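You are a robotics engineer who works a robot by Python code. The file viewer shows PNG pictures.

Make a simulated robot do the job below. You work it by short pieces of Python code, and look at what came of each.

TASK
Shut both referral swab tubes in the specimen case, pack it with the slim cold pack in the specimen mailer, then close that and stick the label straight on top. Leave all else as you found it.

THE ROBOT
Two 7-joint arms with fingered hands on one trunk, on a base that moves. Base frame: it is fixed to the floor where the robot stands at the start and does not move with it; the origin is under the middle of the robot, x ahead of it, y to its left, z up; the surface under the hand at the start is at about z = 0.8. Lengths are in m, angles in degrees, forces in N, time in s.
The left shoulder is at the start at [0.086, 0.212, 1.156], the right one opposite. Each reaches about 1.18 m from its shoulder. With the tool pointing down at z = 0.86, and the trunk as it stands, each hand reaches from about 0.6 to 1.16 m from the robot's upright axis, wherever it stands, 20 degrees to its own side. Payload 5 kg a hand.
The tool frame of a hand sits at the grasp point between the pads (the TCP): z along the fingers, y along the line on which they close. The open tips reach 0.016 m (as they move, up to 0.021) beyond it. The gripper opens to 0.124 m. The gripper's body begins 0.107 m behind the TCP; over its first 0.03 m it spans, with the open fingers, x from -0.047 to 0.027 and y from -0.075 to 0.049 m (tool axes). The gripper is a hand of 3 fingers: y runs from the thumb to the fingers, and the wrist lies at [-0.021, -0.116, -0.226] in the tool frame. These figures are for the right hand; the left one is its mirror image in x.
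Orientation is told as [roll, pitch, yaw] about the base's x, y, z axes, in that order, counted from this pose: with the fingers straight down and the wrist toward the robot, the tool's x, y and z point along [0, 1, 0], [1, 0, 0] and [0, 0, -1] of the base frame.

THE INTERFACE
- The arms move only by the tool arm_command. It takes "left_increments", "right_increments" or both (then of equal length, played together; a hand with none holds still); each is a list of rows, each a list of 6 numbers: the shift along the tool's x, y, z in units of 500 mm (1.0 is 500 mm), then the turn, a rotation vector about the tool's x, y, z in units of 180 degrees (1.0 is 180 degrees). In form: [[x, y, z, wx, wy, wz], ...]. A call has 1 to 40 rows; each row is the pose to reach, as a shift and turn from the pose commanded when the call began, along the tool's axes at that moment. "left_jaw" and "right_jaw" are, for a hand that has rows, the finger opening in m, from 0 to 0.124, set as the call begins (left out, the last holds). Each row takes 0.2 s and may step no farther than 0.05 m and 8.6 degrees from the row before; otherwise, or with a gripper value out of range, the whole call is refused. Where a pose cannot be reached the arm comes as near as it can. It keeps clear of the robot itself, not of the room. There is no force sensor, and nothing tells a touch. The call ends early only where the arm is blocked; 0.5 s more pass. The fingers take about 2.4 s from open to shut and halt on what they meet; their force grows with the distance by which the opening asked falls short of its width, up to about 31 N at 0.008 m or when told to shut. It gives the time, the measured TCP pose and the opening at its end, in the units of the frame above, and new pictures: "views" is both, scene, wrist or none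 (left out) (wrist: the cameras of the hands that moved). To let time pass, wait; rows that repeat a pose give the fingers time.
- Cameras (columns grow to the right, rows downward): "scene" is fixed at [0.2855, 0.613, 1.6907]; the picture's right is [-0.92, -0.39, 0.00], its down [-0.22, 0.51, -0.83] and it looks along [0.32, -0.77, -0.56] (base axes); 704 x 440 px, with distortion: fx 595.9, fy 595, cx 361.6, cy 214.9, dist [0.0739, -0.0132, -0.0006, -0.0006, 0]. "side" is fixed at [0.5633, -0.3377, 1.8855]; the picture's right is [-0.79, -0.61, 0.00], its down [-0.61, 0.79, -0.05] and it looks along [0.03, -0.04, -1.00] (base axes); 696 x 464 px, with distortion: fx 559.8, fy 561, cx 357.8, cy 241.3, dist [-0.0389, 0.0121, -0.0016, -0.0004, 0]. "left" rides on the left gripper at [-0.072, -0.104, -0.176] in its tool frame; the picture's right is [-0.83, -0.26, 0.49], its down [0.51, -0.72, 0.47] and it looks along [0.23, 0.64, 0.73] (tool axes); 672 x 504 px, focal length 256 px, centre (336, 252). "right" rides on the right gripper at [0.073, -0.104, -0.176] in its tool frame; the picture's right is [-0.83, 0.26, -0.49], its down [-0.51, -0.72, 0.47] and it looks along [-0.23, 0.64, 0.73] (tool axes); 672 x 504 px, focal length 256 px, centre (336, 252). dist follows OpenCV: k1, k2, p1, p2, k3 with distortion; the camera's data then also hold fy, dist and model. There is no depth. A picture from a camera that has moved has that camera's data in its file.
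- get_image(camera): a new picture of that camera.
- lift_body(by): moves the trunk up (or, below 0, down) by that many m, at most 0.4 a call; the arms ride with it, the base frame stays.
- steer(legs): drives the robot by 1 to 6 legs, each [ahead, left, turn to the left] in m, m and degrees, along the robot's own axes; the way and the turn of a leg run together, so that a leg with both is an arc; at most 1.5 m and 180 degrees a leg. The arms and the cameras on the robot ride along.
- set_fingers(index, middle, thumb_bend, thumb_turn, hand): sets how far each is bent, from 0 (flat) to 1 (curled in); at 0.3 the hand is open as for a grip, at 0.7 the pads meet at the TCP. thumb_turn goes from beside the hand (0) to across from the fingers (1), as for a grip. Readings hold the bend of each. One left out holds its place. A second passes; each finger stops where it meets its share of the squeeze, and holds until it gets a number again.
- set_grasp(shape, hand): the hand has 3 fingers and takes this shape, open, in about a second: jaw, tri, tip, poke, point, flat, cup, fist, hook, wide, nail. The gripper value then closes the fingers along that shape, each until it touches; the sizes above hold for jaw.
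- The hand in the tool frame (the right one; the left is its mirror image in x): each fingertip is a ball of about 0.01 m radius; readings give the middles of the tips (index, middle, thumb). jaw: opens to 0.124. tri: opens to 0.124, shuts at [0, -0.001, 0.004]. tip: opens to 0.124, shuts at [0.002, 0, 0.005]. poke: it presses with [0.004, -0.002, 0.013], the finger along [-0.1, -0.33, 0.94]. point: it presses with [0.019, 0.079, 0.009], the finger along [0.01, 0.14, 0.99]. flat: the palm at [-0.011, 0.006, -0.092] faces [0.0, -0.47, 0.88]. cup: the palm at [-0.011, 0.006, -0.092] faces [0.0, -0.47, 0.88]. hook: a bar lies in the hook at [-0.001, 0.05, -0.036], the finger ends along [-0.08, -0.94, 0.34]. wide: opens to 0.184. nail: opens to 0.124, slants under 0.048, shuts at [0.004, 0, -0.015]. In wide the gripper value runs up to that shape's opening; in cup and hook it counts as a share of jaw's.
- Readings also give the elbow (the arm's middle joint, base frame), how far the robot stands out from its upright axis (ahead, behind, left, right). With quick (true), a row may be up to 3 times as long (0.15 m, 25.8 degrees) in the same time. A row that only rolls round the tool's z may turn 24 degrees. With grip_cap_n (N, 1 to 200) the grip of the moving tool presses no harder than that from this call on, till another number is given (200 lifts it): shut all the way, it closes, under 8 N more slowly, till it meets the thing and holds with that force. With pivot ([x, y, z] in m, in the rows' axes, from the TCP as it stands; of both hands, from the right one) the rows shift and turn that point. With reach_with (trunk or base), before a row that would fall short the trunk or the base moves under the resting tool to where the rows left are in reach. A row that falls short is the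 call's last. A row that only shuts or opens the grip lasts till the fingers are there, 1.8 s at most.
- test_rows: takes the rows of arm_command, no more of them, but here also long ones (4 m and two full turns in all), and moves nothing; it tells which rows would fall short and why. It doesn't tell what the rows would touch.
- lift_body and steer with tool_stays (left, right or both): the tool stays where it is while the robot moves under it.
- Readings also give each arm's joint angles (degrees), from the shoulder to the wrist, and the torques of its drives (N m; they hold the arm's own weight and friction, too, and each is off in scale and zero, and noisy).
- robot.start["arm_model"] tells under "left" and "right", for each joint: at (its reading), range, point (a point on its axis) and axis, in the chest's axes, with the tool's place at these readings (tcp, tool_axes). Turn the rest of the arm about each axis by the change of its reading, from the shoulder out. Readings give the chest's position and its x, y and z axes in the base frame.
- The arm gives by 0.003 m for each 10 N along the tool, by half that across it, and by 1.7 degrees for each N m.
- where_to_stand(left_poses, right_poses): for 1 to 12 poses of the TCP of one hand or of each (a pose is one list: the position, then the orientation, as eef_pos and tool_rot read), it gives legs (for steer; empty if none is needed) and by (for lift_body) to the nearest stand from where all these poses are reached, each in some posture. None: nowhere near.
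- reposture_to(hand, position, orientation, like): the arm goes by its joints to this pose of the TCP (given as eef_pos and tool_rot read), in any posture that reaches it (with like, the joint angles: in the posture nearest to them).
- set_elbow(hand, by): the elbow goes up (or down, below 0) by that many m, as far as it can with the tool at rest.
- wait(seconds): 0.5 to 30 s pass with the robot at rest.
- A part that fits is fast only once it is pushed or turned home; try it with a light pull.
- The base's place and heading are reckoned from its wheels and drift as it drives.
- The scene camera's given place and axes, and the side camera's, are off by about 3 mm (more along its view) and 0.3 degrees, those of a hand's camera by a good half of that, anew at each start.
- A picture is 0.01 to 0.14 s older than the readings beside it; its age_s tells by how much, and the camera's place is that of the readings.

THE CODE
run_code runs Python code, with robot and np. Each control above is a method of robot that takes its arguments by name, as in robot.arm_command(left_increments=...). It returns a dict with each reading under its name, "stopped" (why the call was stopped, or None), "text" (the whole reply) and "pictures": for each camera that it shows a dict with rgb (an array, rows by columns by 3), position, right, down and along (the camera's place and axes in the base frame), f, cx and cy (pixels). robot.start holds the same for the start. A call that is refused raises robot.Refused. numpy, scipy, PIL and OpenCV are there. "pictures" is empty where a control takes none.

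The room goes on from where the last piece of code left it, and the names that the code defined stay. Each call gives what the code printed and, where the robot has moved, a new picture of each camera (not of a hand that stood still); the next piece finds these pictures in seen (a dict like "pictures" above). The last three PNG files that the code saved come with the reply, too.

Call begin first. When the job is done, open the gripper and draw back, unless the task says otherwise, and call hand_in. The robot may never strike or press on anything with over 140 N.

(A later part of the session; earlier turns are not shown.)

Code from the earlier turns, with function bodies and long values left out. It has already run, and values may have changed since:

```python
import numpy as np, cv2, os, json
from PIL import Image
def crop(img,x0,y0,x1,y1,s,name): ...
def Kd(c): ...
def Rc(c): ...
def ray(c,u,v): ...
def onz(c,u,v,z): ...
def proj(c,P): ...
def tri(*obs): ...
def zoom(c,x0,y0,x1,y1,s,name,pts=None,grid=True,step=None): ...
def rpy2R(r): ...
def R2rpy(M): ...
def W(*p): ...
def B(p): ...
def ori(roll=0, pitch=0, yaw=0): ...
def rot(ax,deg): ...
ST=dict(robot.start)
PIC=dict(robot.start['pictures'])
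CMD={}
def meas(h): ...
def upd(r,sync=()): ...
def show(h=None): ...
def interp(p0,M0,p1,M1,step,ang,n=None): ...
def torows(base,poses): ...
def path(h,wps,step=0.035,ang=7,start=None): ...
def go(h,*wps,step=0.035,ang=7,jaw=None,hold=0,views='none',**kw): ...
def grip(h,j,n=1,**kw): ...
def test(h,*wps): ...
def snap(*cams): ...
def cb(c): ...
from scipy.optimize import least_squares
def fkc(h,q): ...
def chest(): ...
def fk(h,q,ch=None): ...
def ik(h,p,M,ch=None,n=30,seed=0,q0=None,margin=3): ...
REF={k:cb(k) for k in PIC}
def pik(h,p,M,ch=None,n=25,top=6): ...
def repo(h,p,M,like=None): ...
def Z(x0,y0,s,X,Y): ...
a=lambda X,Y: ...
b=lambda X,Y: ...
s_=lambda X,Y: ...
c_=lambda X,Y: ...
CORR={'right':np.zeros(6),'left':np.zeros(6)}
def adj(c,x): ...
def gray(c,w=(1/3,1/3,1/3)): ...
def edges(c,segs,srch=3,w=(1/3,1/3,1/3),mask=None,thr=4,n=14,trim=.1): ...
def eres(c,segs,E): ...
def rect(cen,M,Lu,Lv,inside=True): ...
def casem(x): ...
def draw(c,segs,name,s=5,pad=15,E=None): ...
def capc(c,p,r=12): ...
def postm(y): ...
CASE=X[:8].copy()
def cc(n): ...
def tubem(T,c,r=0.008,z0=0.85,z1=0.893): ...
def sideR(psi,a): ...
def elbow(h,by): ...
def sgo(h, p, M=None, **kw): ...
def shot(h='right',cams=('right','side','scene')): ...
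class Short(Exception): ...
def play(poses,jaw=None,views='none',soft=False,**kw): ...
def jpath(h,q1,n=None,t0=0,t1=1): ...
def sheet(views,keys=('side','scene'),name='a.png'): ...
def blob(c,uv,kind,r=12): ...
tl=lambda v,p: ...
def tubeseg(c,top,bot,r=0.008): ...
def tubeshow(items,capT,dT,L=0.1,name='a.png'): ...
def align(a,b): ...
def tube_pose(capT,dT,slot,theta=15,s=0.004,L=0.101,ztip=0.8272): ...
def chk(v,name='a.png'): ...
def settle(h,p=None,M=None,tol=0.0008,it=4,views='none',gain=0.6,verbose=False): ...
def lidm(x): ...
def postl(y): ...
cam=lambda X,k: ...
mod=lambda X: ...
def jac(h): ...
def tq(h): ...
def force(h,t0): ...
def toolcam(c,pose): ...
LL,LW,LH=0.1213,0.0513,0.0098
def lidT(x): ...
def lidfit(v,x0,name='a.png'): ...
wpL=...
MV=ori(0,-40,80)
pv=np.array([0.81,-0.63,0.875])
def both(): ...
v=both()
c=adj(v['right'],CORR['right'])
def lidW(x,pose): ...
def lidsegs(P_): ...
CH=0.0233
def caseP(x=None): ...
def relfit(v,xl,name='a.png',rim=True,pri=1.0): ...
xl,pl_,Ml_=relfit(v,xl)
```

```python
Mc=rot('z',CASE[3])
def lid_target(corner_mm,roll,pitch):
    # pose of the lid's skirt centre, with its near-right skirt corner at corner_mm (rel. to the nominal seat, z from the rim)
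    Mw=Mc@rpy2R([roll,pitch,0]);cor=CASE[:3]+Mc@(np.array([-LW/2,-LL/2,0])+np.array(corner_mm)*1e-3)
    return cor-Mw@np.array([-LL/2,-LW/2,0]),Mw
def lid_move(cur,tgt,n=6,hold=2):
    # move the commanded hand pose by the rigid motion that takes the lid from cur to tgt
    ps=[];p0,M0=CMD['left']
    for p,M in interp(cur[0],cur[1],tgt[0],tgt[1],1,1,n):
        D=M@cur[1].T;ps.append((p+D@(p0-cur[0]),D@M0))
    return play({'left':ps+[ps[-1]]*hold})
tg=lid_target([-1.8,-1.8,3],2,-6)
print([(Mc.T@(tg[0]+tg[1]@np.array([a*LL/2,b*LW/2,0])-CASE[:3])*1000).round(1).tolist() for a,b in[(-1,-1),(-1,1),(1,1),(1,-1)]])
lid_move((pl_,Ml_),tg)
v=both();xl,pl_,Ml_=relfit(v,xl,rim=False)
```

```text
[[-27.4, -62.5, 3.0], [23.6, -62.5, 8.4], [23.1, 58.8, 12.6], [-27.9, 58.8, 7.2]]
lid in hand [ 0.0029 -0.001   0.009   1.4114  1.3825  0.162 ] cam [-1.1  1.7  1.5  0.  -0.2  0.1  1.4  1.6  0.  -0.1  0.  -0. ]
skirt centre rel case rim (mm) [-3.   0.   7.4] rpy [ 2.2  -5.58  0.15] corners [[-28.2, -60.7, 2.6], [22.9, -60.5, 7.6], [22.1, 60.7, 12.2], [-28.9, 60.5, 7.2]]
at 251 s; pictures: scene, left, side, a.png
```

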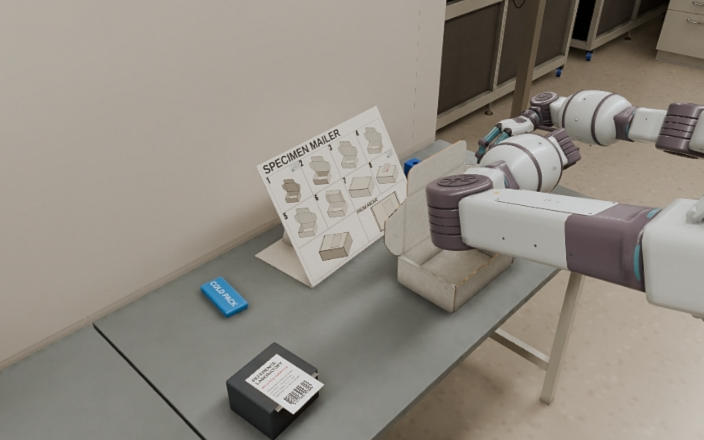

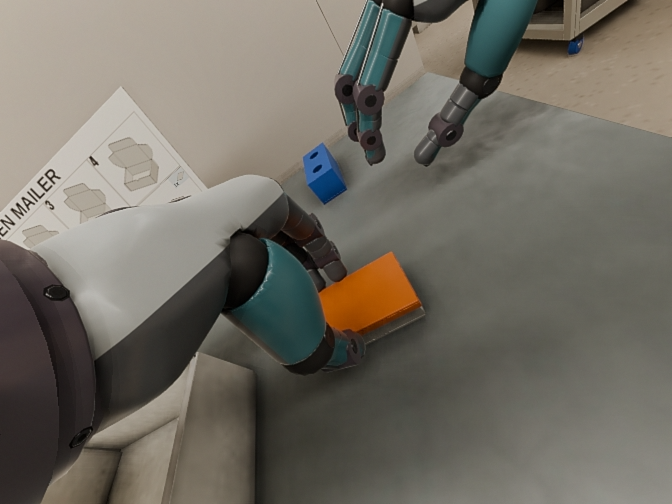

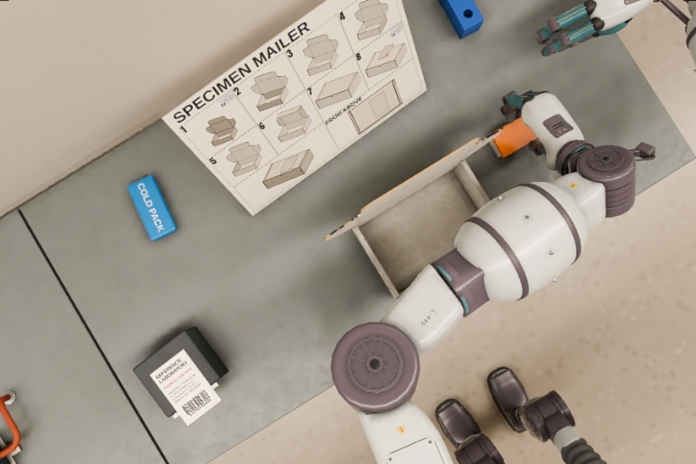

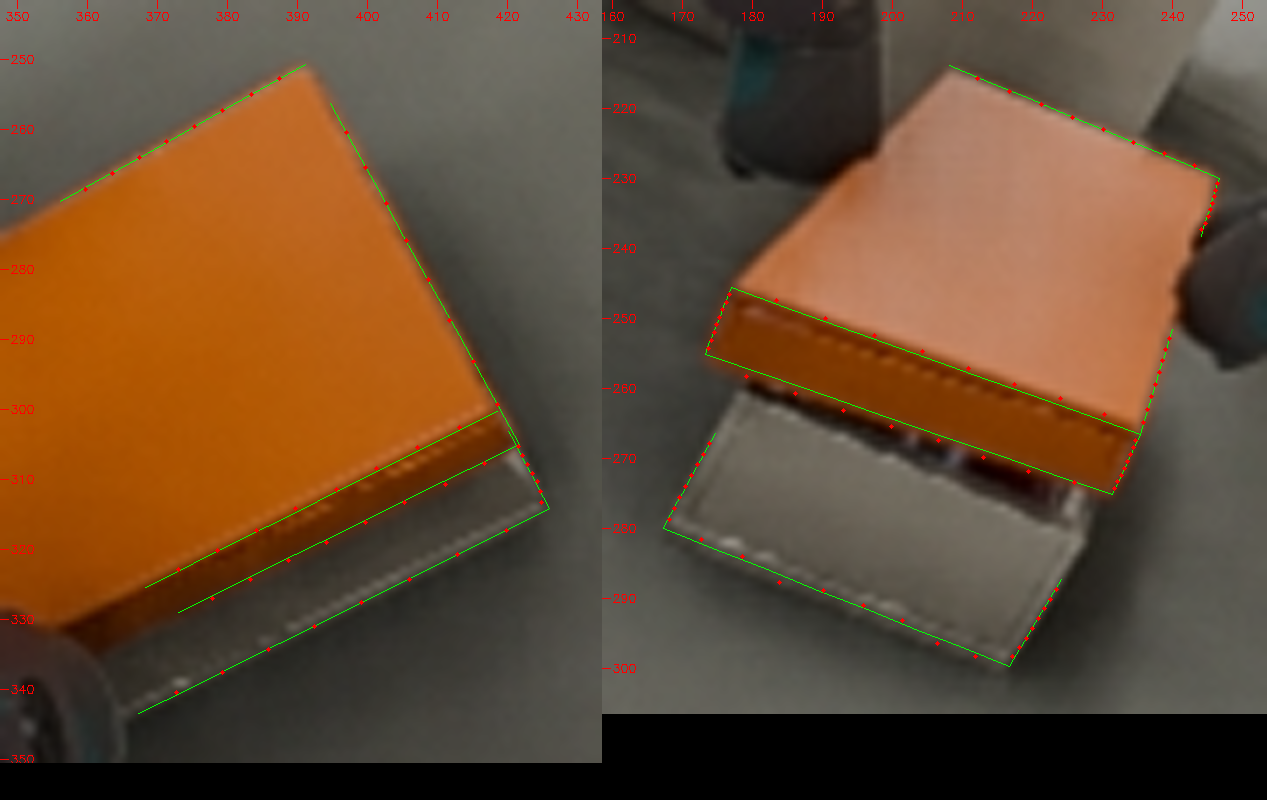

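```python
LH=0.0105
t1=lid_target([-2.2,-2.5,1.5],2,-6);lid_move((pl_,Ml_),t1,n=2,hold=2)
t2=lid_target([-2.2,-2.5,-3.5],2,-6);lid_move(t1,t2,n=4,hold=2)
v=both();xl,pl_,Ml_=relfit(v,xl,'b.png',rim=False)
```

```text
lid in hand [ 0.0024 -0.0001  0.0067  1.0145  2.1892  0.2987] cam [-0.7  2.1 -0.9 -0.  -0.1  0.1  1.4  1.1 -0.1 -0.1  0.  -0.1]
skirt centre rel case rim (mm) [-1.9 -1.3  0.3] rpy [ 3.02 -6.68  0.11] corners [[-26.9, -61.9, -5.8], [24.0, -61.8, 0.1], [23.1, 59.3, 6.5], [-27.9, 59.2, 0.5]]
at 254 s; pictures: scene, left, side, b.png
```

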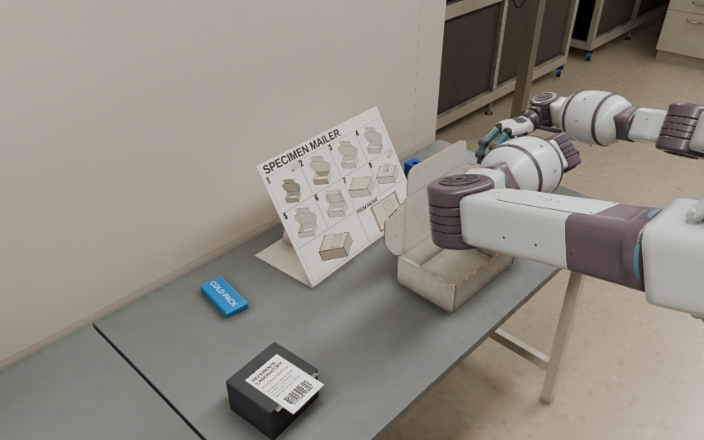

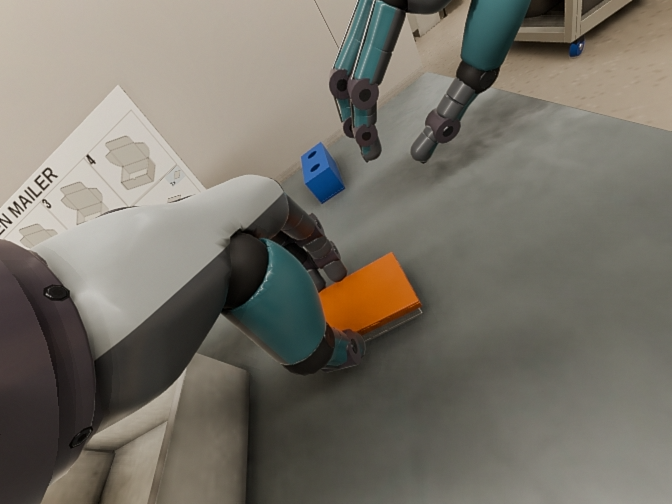

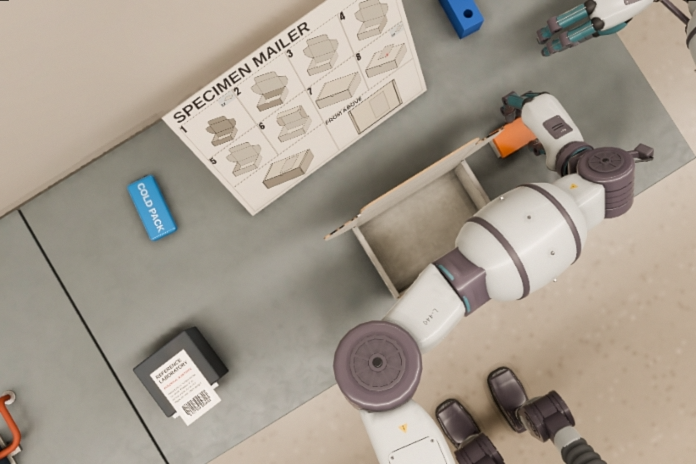

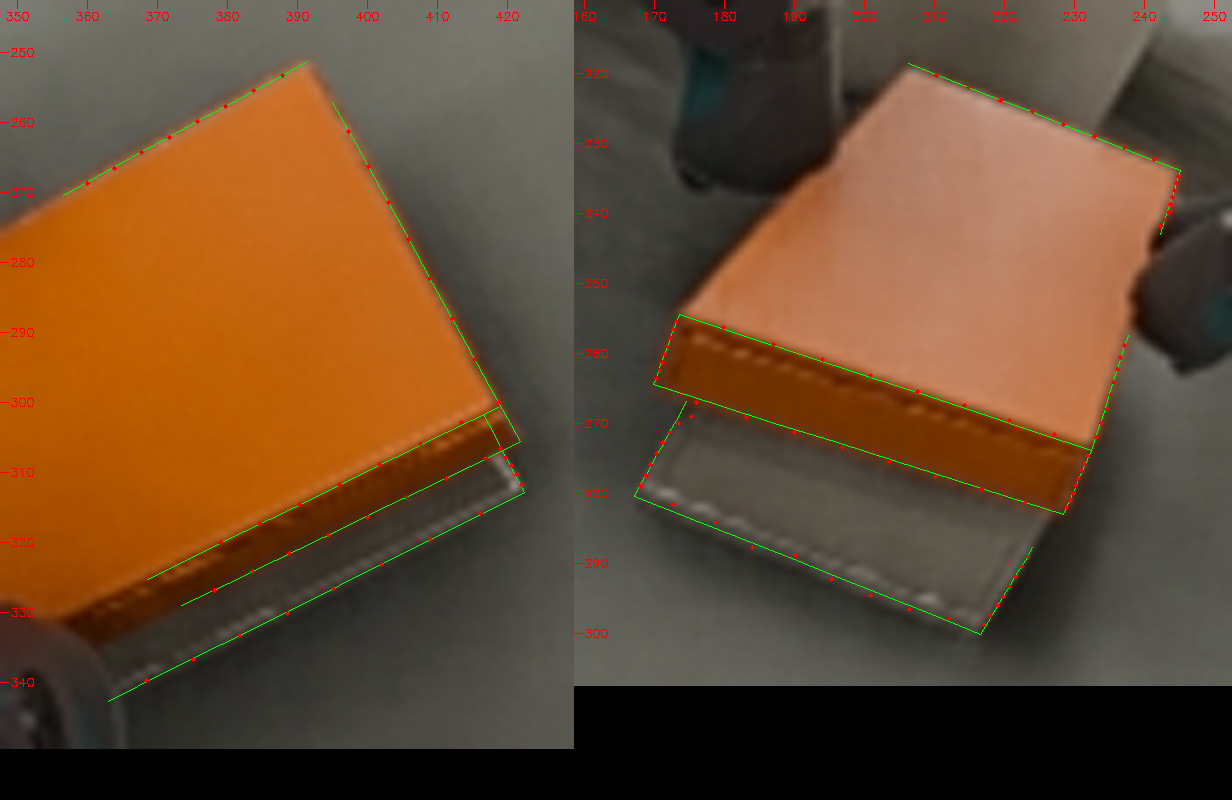

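```python
t1=lid_target([1.3,1.5,-4.8],3,-6.7);lid_move((pl_,Ml_),t1,n=4,hold=2)
t2=lid_target([2.2,2.5,-4.0],0.5,-1);lid_move(t1,t2,n=8,hold=2)
v=both();xl,pl_,Ml_=relfit(v,xl,'b.png',rim=False);print(ST['left_opening'])
```

```text
lid in hand [-0.     -0.0031  0.007   1.2064  0.7924  0.0357] cam [ 0.7  2.8 -1.2 -0.  -0.  -0.   0.5  1.4 -2.2 -0.2  0.   0.1]
skirt centre rel case rim (mm) [ 0.7  0.6 -4.4] rpy [-0.81 -0.89 -0.09] corners [[-25.0, -60.0, -3.9], [26.2, -60.1, -3.1], [26.5, 61.2, -4.8], [-24.8, 61.3, -5.6]]
0.0458
at 258 s; pictures: scene, left, side, b.png
```

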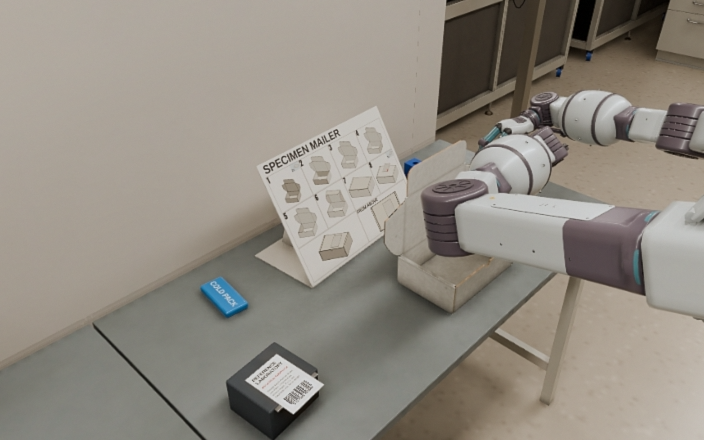

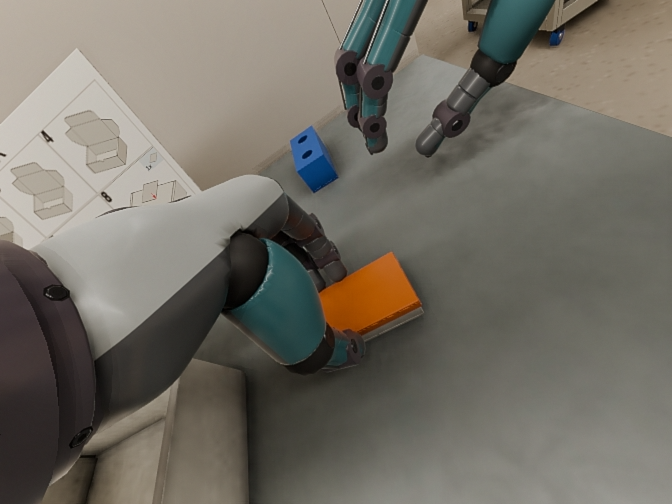

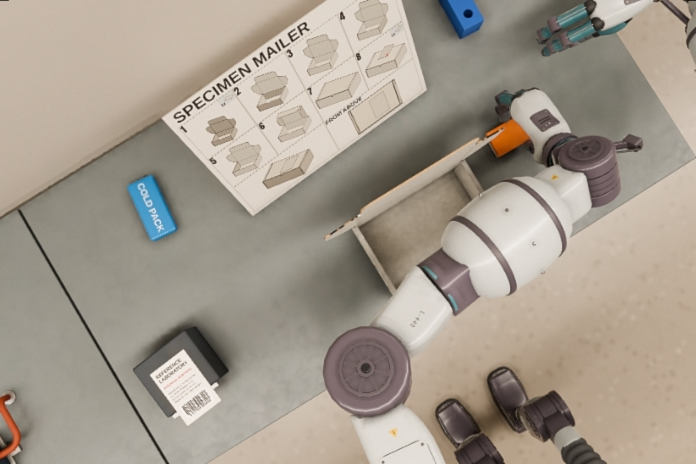

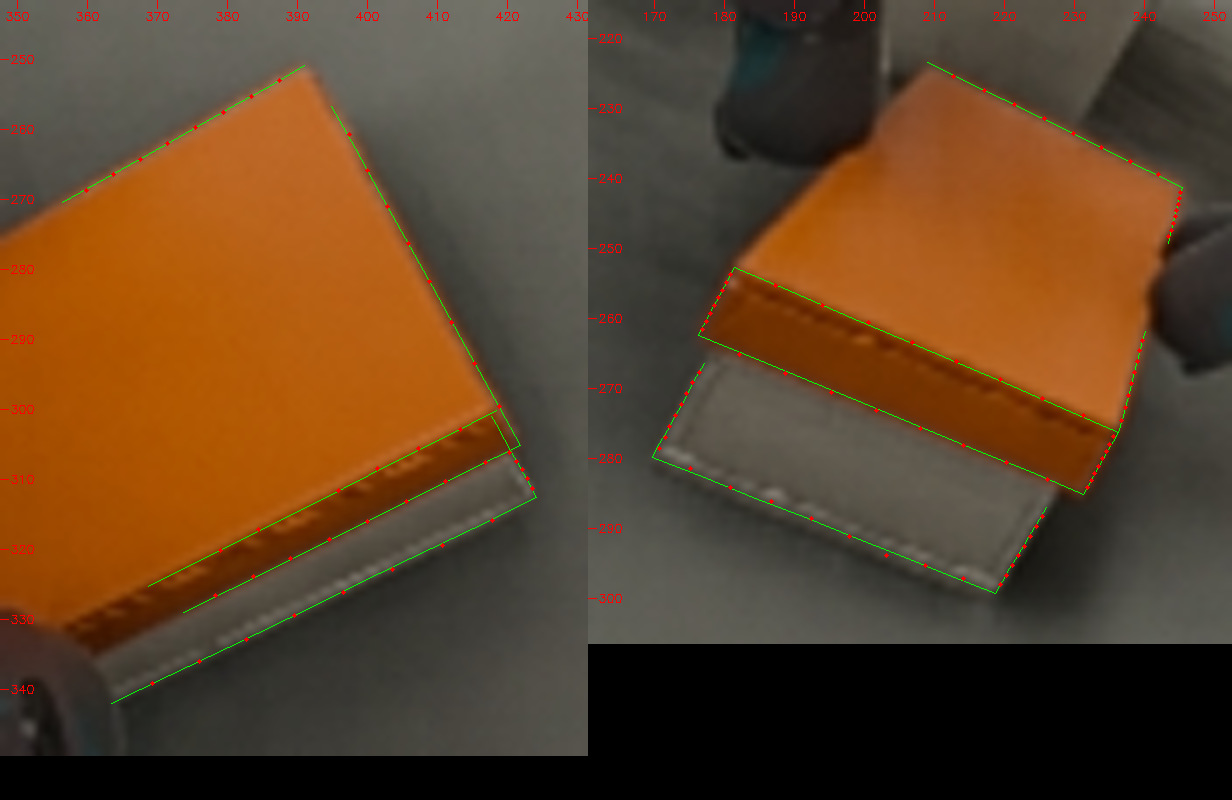

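```python
t0=tq('left')
t1=(pl_+[0,0,-0.004],Mc@rpy2R([0,0,0]));lid_move((pl_,Ml_),t1,n=4,hold=2);print(force('left',t0))
v=both();xl,pl_,Ml_=relfit(v,xl,'b.png',rim=False)
grip('left',0.075,n=2)
v=both();xl,pl_,Ml_=relfit(v,xl,'a.png',rim=False)
```

```text
[-0.2648 -1.1681  1.8735]
lid in hand [-0.0011 -0.0025  0.0082  1.31    1.0479  0.0587] cam [-0.3  2.9 -1.1 -0.  -0.1 -0.   0.5  1.2 -2.3 -0.2  0.   0.1]
skirt centre rel case rim (mm) [-0.2 -0.2 -7.3] rpy [ 0.15  0.11 -0.09] corners [[-26.0, -60.8, -7.4], [25.3, -60.9, -7.5], [25.5, 60.4, -7.2], [-25.8, 60.5, -7.1]]
lid in hand [-0.0009 -0.0021  0.0106  1.9447  1.2183  0.0056] cam [-0.3  3.1 -0.8 -0.  -0.1 -0.   0.4  1.5 -2.2 -0.2  0.   0.1]
skirt centre rel case rim (mm) [ 0.1 -0.  -9.5] rpy [ 0.32  0.74 -0.04] corners [[-25.6, -60.7, -9.5], [25.7, -60.7, -10.2], [25.8, 60.6, -9.5], [-25.5, 60.6, -8.9]]
at 262 s; pictures: scene, left, side, b.png, a.png
```

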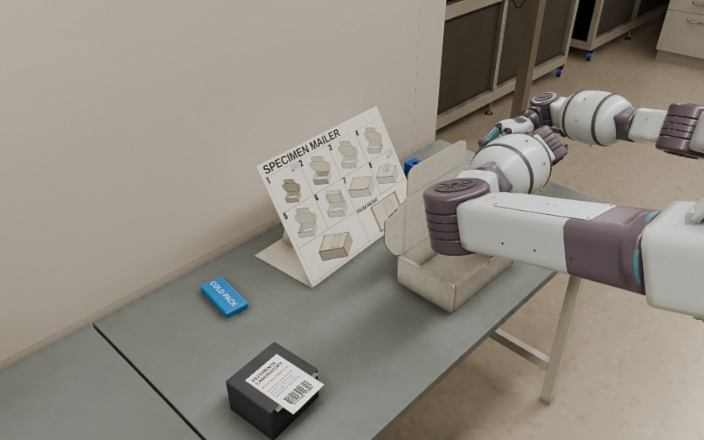

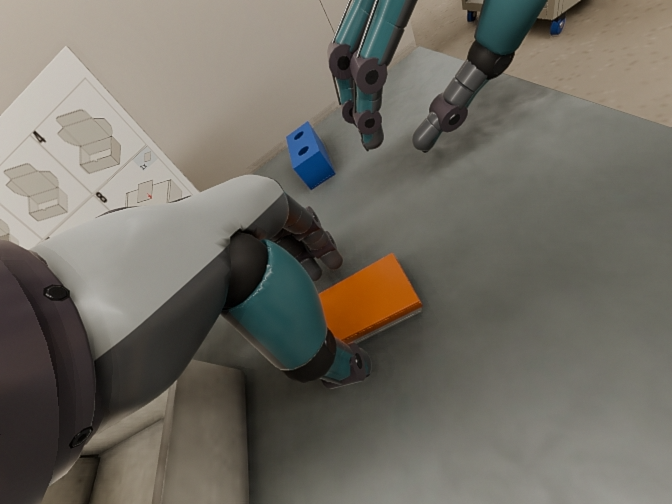

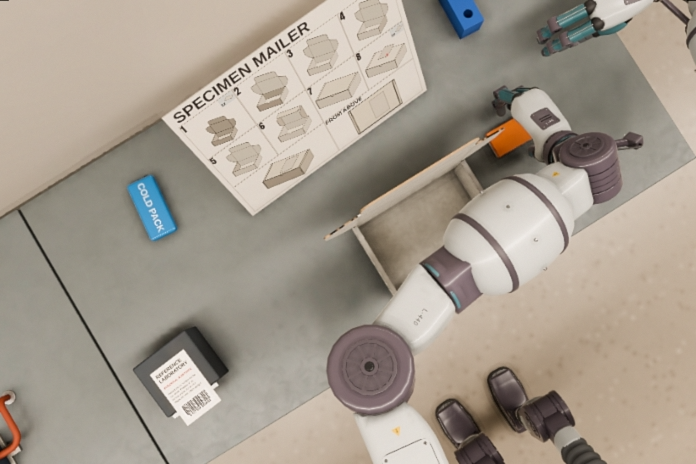

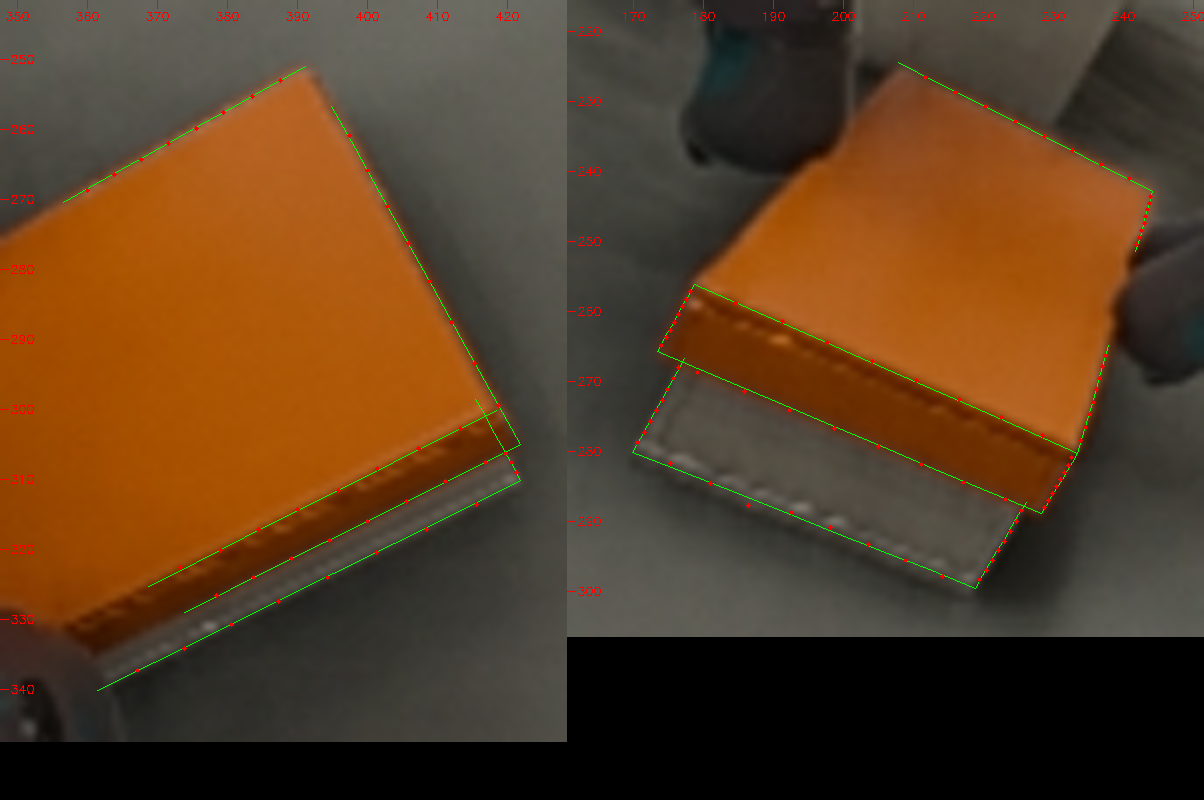

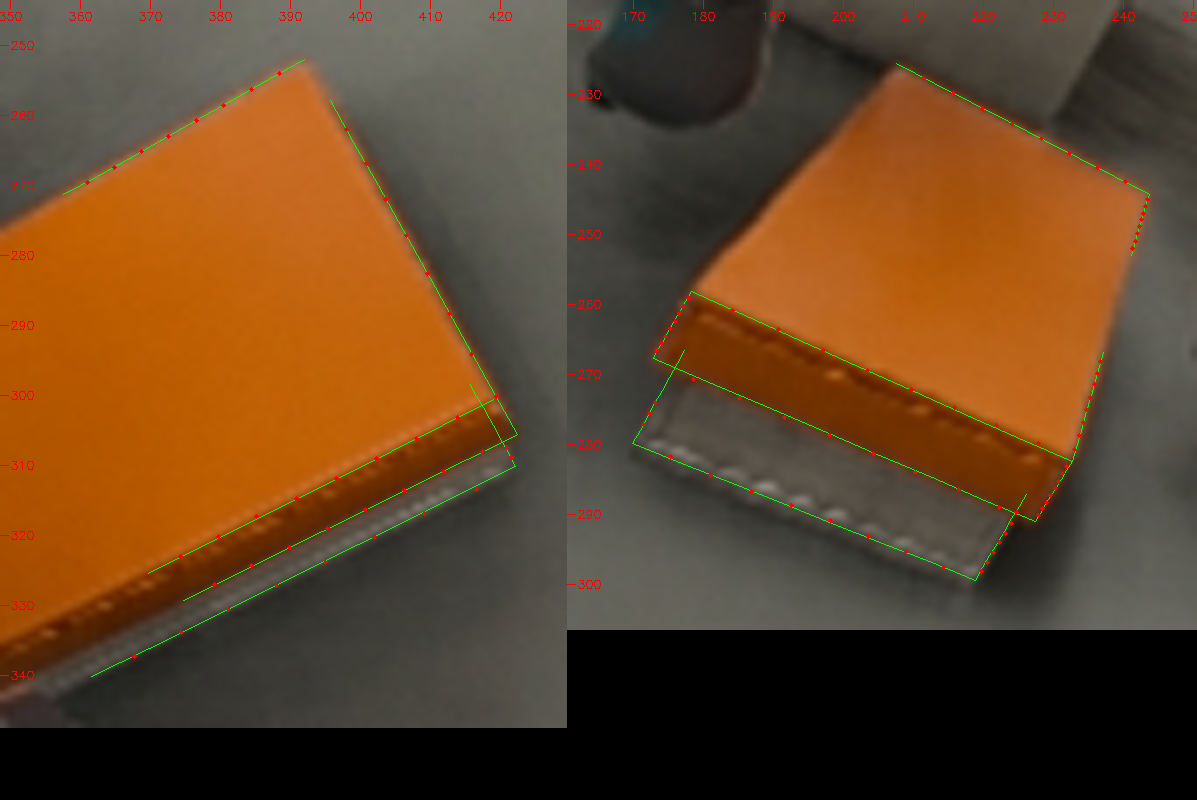

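```python
pc_=np.array([CASE[0]+0.002,CASE[1]+0.002,0.86]);MC0=ori(0,0,CASE[3])
go('left',(CMD['left'][0]+[0,0,0.025],None),step=0.012)
go('left',(pc_,MC0),jaw=0.008,hold=4,grip_cap_n=200)
go('left',([pc_[0],pc_[1],0.848],MC0),step=0.005,hold=2);t0=tq('left');print(meas('left')[0])
for z in(0.844,0.841,0.838,0.835):
    go('left',([pc_[0],pc_[1],z],MC0),hold=2);F=force('left',t0);print(z,meas('left')[0],F.round(1),ST['left_opening'])
    if F[2]>24:break
go('left',([pc_[0],pc_[1],0.865],MC0),step=0.01,hold=1)
v=both();zoom(v['right'],160,210,260,310,8,'a.png');
```

```text
[ 0.7112 -0.508   0.8444]
0.844 [ 0.7113 -0.5082  0.8439] [ 1.5 -0.2  3.7] 0.0077
0.841 [ 0.7101 -0.5089  0.8427] [ 1.   1.6 10.9] 0.0083
0.838 [ 0.7118 -0.5092  0.8428] [ 1.2  1.1 16.2] 0.0099
0.835 [ 0.7118 -0.5094  0.8404] [-2.   1.3 17.6] 0.0069
at 271 s; pictures: scene, left, side, a.png
```

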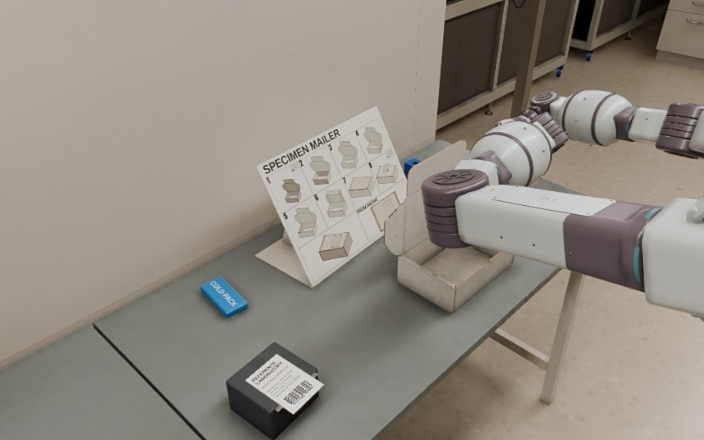

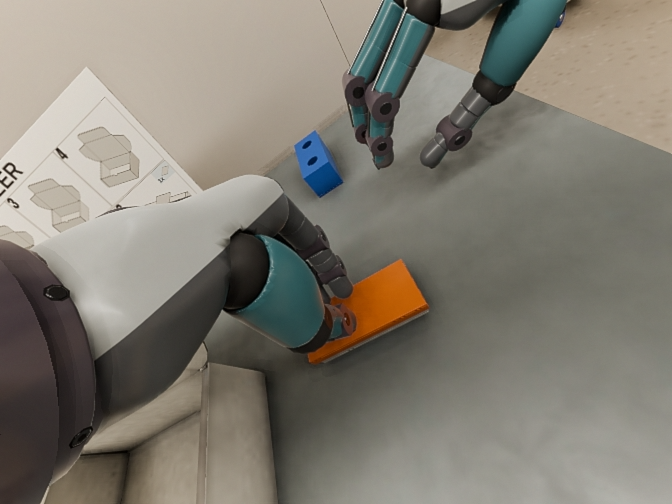

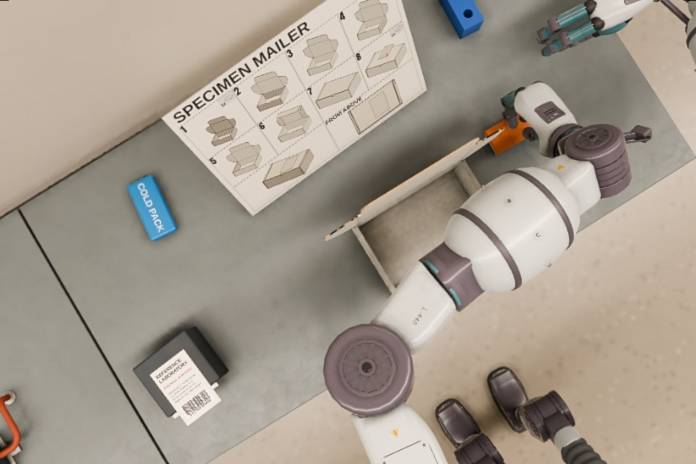

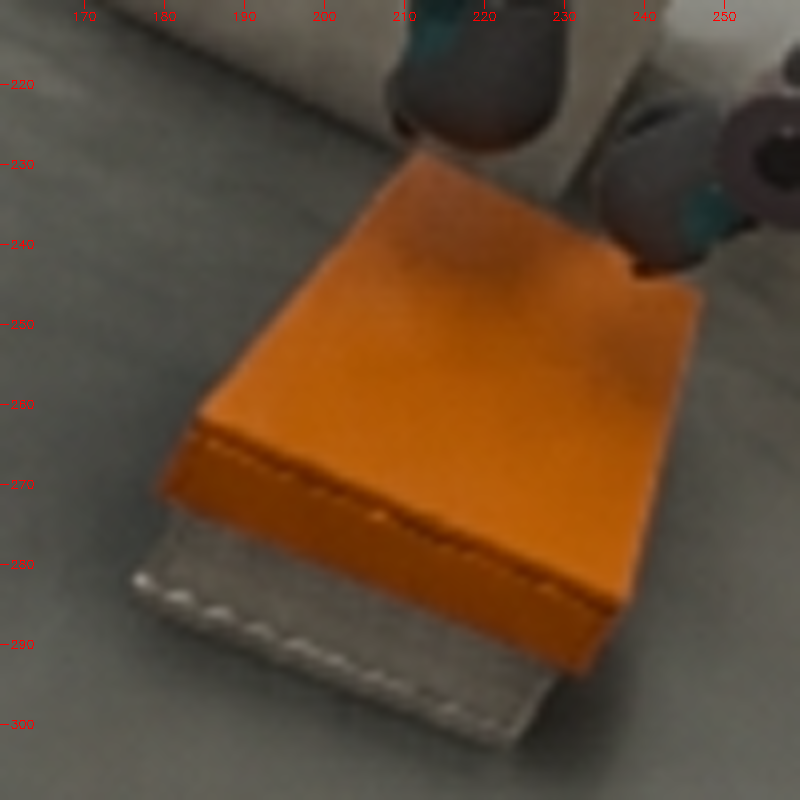

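```python
def toprect(c,x,w=(1,0,0),keep=None,name=None,srs=(6,3,1.5),thr=6):
    x=np.array(x,float)
    for sr in srs:
        E=edges(c,lidm(x),sr,w=w,thr=thr,n=20)
        if keep:E=[e for e in E if keep(e)]
        s=least_squares(lambda y:eres(c,lidm(np.r_[y[:2],x[2],y[2],x[4:]]),E),np.r_[x[:2],x[3]],x_scale=[1e-3,1e-3,1],loss='soft_l1',f_scale=.5);x[:2]=s.x[:2];x[3]=s.x[2]
    if name:draw(c,lidm(x),name,s=5,E=E)
    return x
c=adj(v['left'],CORR['left'])
CL_=toprect(c,[CASE[0]+0.006,CASE[1]+0.002,0.8265,CASE[3]+90,LL,LW],keep=lambda e:e[2][0]>358,name='a.png');print(CL_)
MC0=ori(0,0,CL_[3]-90)
go('left',([CL_[0],CL_[1],0.86],MC0),jaw=0.066,hold=4)
sgo('left',[CL_[0],CL_[1],0.8265],MC0,step=0.008)
grip('left',0.0,n=3,grip_cap_n=8);print(ST['left_opening'],ST['left_fingertips'])
v0=both()
go('left',(CMD['left'][0]+[0,0,0.0075],None),step=0.002,hold=2)
v=both();print(meas('left')[0]-v0['pose'][0])
Image.fromarray(np.hstack([zoom(q['right'],160,210,260,310,7,None) for q in(v0,v)])).save('b.png')
```

```text
[ 0.7175 -0.5123  0.8265 88.8213  0.1213  0.0513]
left at [ 0.7181 -0.5136  0.8277] off [ 0.6 -1.3  1.2] deg 0.2 elb [ 0.51 -0.06  1.1 ] q [91.8, -1.8, -91.3, 78.9, 31.6, -80.4, 85.3]
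0.0461 [[-0.0084, 0.0331, 0.0044], [0.0167, 0.0337, 0.0054], [-0.0004, -0.0349, 0.0048]]
[-0.0006  0.0004  0.0073]
at 283 s; pictures: scene, left, side, a.png, b.png
```

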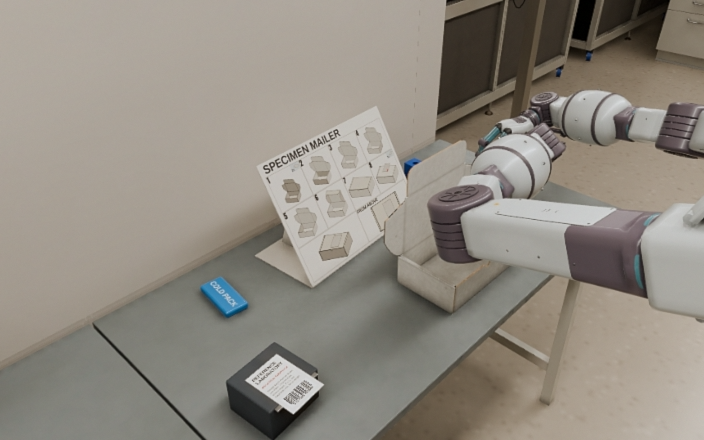

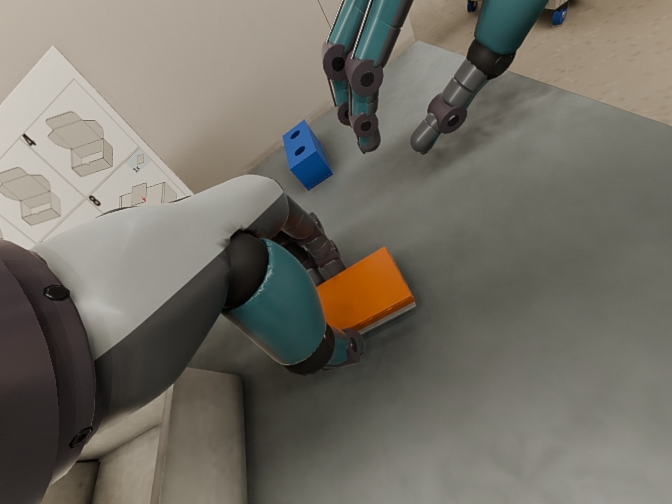

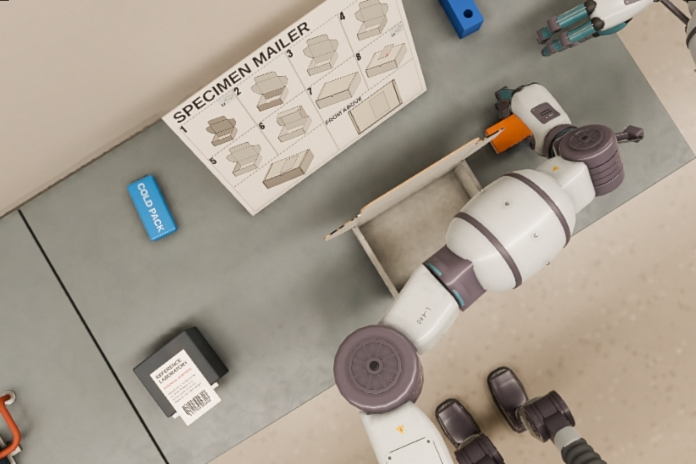

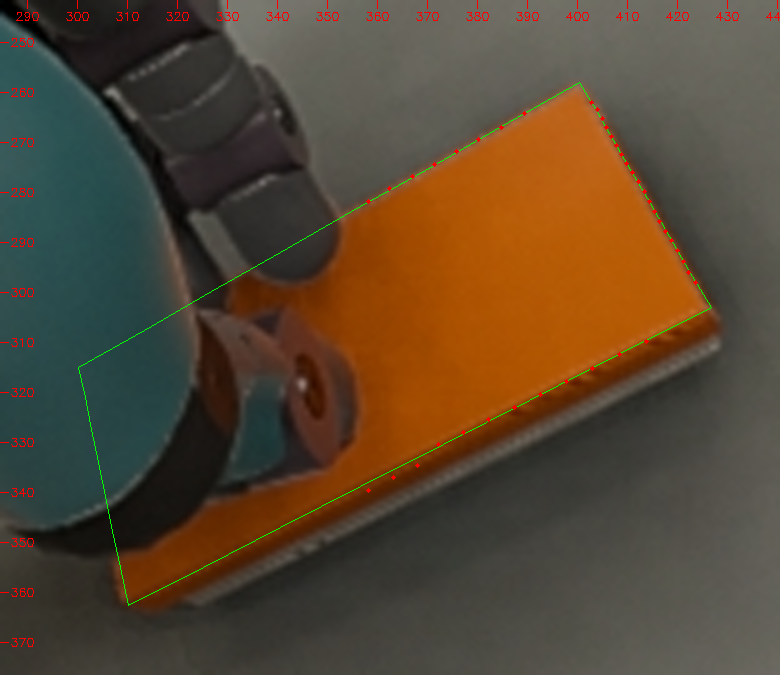

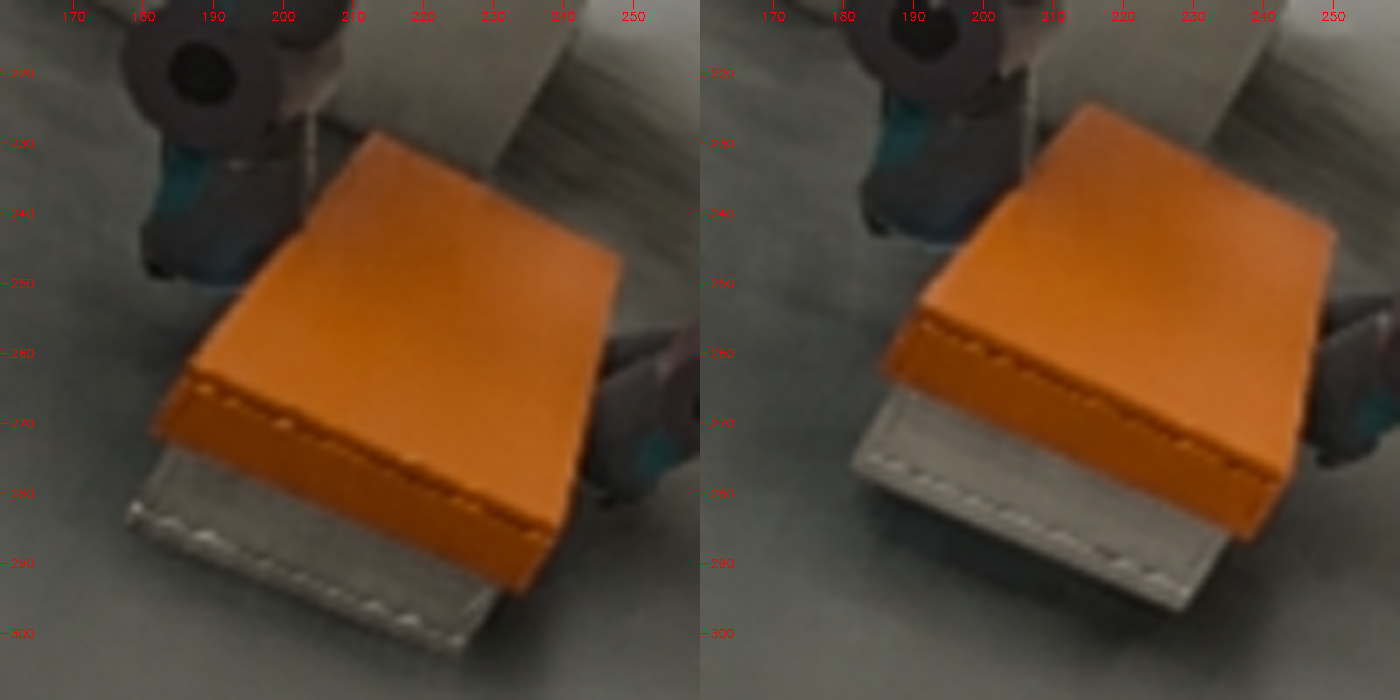

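```python
PIC.update(seen)
sd0=adj(REF['side'],CORR['side']);sc0=adj(REF['scene'],CORR['scene'])
s_=lambda X,Y:(sd0,)+Z(315,125,6,X,Y)
c_=lambda X,Y:(sc0,)+Z(375,130,6,X,Y)
print('rear R in',*tri(s_(878,222),c_(516,516)),'rear L in',*tri(s_(243,612),c_(160,757)))
print('front R',*tri(s_(1150,633),c_(843,662)),'front L',*tri(s_(503,1037),c_(483,940)))
c=adj(v['right'],CORR['right']);p_,M_=v['pose']
def onplane(c,u,v,p0,n):
    o,r=ray(c,u,v);return o+r*((p0-o)@n)/(r@n)
pts=[p_+M_@np.array([0,y,z]) for y in(-0.08,-0.06,-0.04,0.04,0.06,0.08) for z in(0,-0.04,-0.08,-0.12,-0.16)]
zoom(c,150,0,350,310,4,'a.png',pts=pts);
```

```text
rear R in [ 0.7152 -0.366   0.8761] [0. 0.] rear L in [ 0.7139 -0.1398  0.8788] [0.0013 0.0013]
front R [ 0.5656 -0.3704  0.8754] [0.0003 0.0003] front L [ 0.565  -0.139   0.8788] [0.0002 0.0002]
at 283 s; pictures: a.png
```

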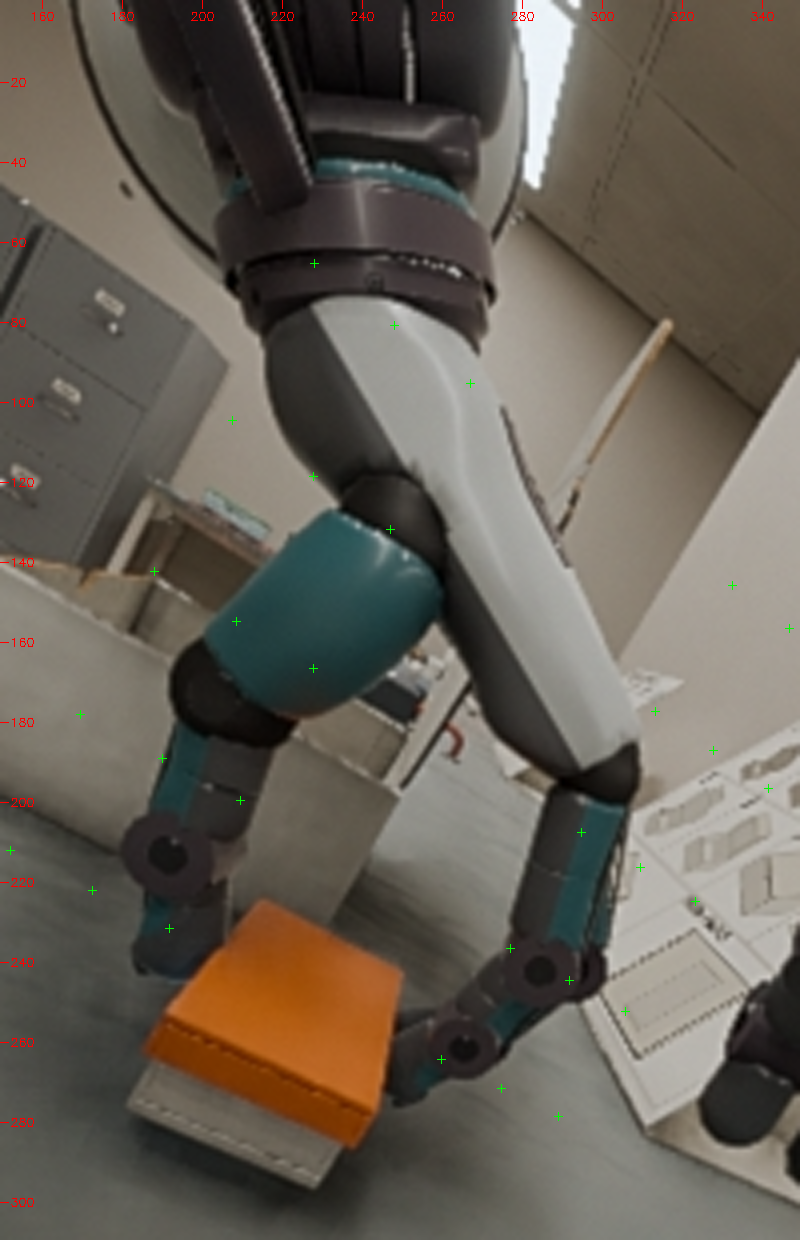

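```python
ct=toolcam(c,v['pose'])
for n,(X_,Y_,x_) in dict(midPIP=(606,972,.016),midprox=(625,850,.016),knuck=(641,760,.016),idxPIP=(575,975,-.009),thIP=(121,853,0),thMP=(169,685,0),thmid=(160,790,0),thtip=(135,965,0),lidL=(165,1017,-.0606),lidR=(378,1105,-.0606),lidFR=(404,972,.0606),lidFL=(266,900,.0606)).items():
    print(n,onplane(ct,*Z(150,0,4,X_,Y_),np.array([x_,0,0]),np.array([1,0,0.])))
show()
```

```text
midPIP [ 0.016   0.0724 -0.0445]
midprox [ 0.016   0.0569 -0.0808]
knuck [ 0.016   0.0466 -0.1064]
idxPIP [-0.009   0.0584 -0.0442]
thIP [ 0.     -0.0583 -0.0126]
thMP [ 0.     -0.0663 -0.0574]
thmid [ 0.     -0.0573 -0.0324]
thtip [ 0.     -0.0431  0.0137]
lidL [-0.0606 -0.0264 -0.003 ]
lidR [-0.0606  0.0224 -0.0048]
lidFR [ 0.0606  0.0235 -0.0009]
lidFL [ 0.0606 -0.0255 -0.0013]
left p [ 0.7177 -0.513   0.835 ] rpy [-0.2  0.  -1.2] err [ 0.6 -1.2 -2.8] open 0.0469 q [92.1, -1.8, -90.9, 79.4, 31.9, -81.1, 85.1] elb [ 0.5  -0.06  1.1 ]
right p [ 0.8088 -0.6315  0.876 ] rpy [  0.  -40.2  79.7] err [-1.2 -1.5  1. ] open 0.0274 q [78.4, 43.0, -50.8, 35.9, 141.5, -89.8, -102.8] elb [ 0.38 -0.74  1.08]
at 283 s; pictures: none, as the robot has not moved
```

```python
go('right',([0.80,-0.72,0.95],ori(0,-20,50)),([0.72,-0.72,1.0],ori(10,0,10)));show('right')
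MK=ori(0,0,20)
go('left',([0.70,-0.513,0.85],None),([0.625,-0.513,0.87],None),([0.62,-0.50,0.94],None),([0.62,-0.30,0.94],MK),([0.635,-0.253,0.93],MK),step=0.02,hold=1);show('left')
v=shot('left',('left','side','scene'))
```

```text
right p [ 0.7191 -0.722   0.9964] rpy [10.  0. 10.] err [-0.9 -2.  -3.6] open 0.0274 q [88.5, 79.0, -68.4, 96.5, 89.8, -49.6, 8.4] elb [ 0.19 -0.89  1.24]
left p [ 0.6358 -0.2537  0.9276] rpy [-0.1  0.2 19.9] err [ 0.8 -0.7 -2.4] open 0.0465 q [98.6, 25.9, -90.3, 116.8, 40.1, -102.2, 106.9] elb [0.49 0.17 1.16]
at 292 s; pictures: scene, right, left, side
```

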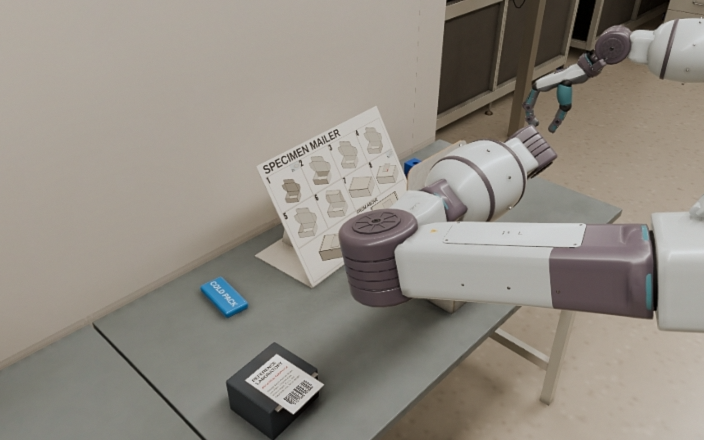

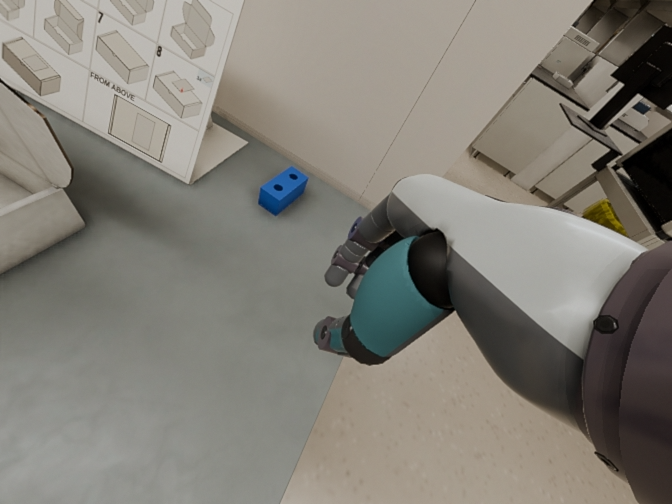

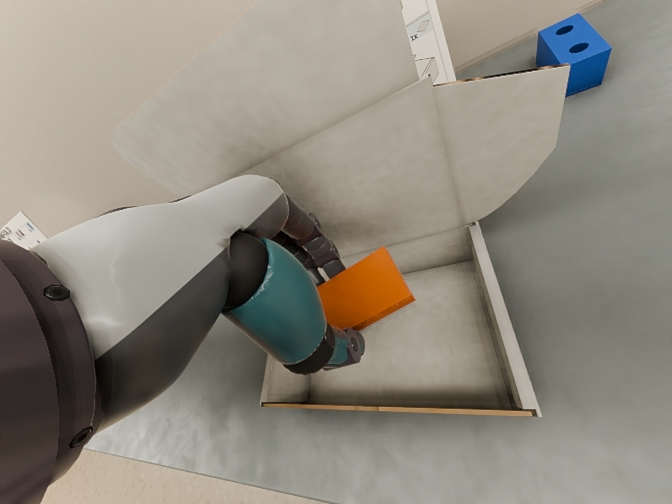

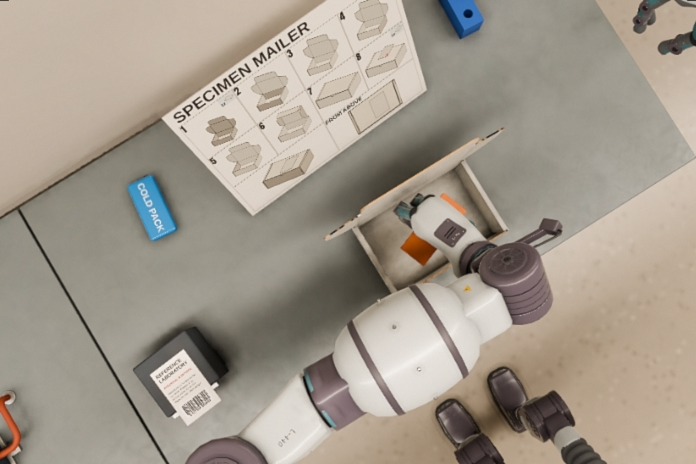

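```python
c=adj(v['left'],CORR['left']);cM1=c
for n,uv in dict(frontR_in=(529,409.5),frontL_in=(267,402.5),frontR_out=(541,416),frontL_out=(261,406),rearR_in=(468,226),rearR_out=(479,222)).items():print(n,onz(c,*uv,0.877))
print('floor rearR',onz(c,472,260,0.805))
zoom(c,400,60,600,430,3.5,'a.png');zoom(c,245,340,400,425,7,'b.png');
```

```text
frontR_in [ 0.5665 -0.3716  0.877 ]
frontL_in [ 0.5655 -0.1495  0.877 ]
frontR_out [ 0.5632 -0.3769  0.877 ]
frontL_out [ 0.5622 -0.1421  0.877 ]
rearR_in [ 0.7142 -0.3677  0.877 ]
rearR_out [ 0.7156 -0.3773  0.877 ]
floor rearR [ 0.7146 -0.3648  0.805 ]
at 292 s; pictures: a.png, b.png
```

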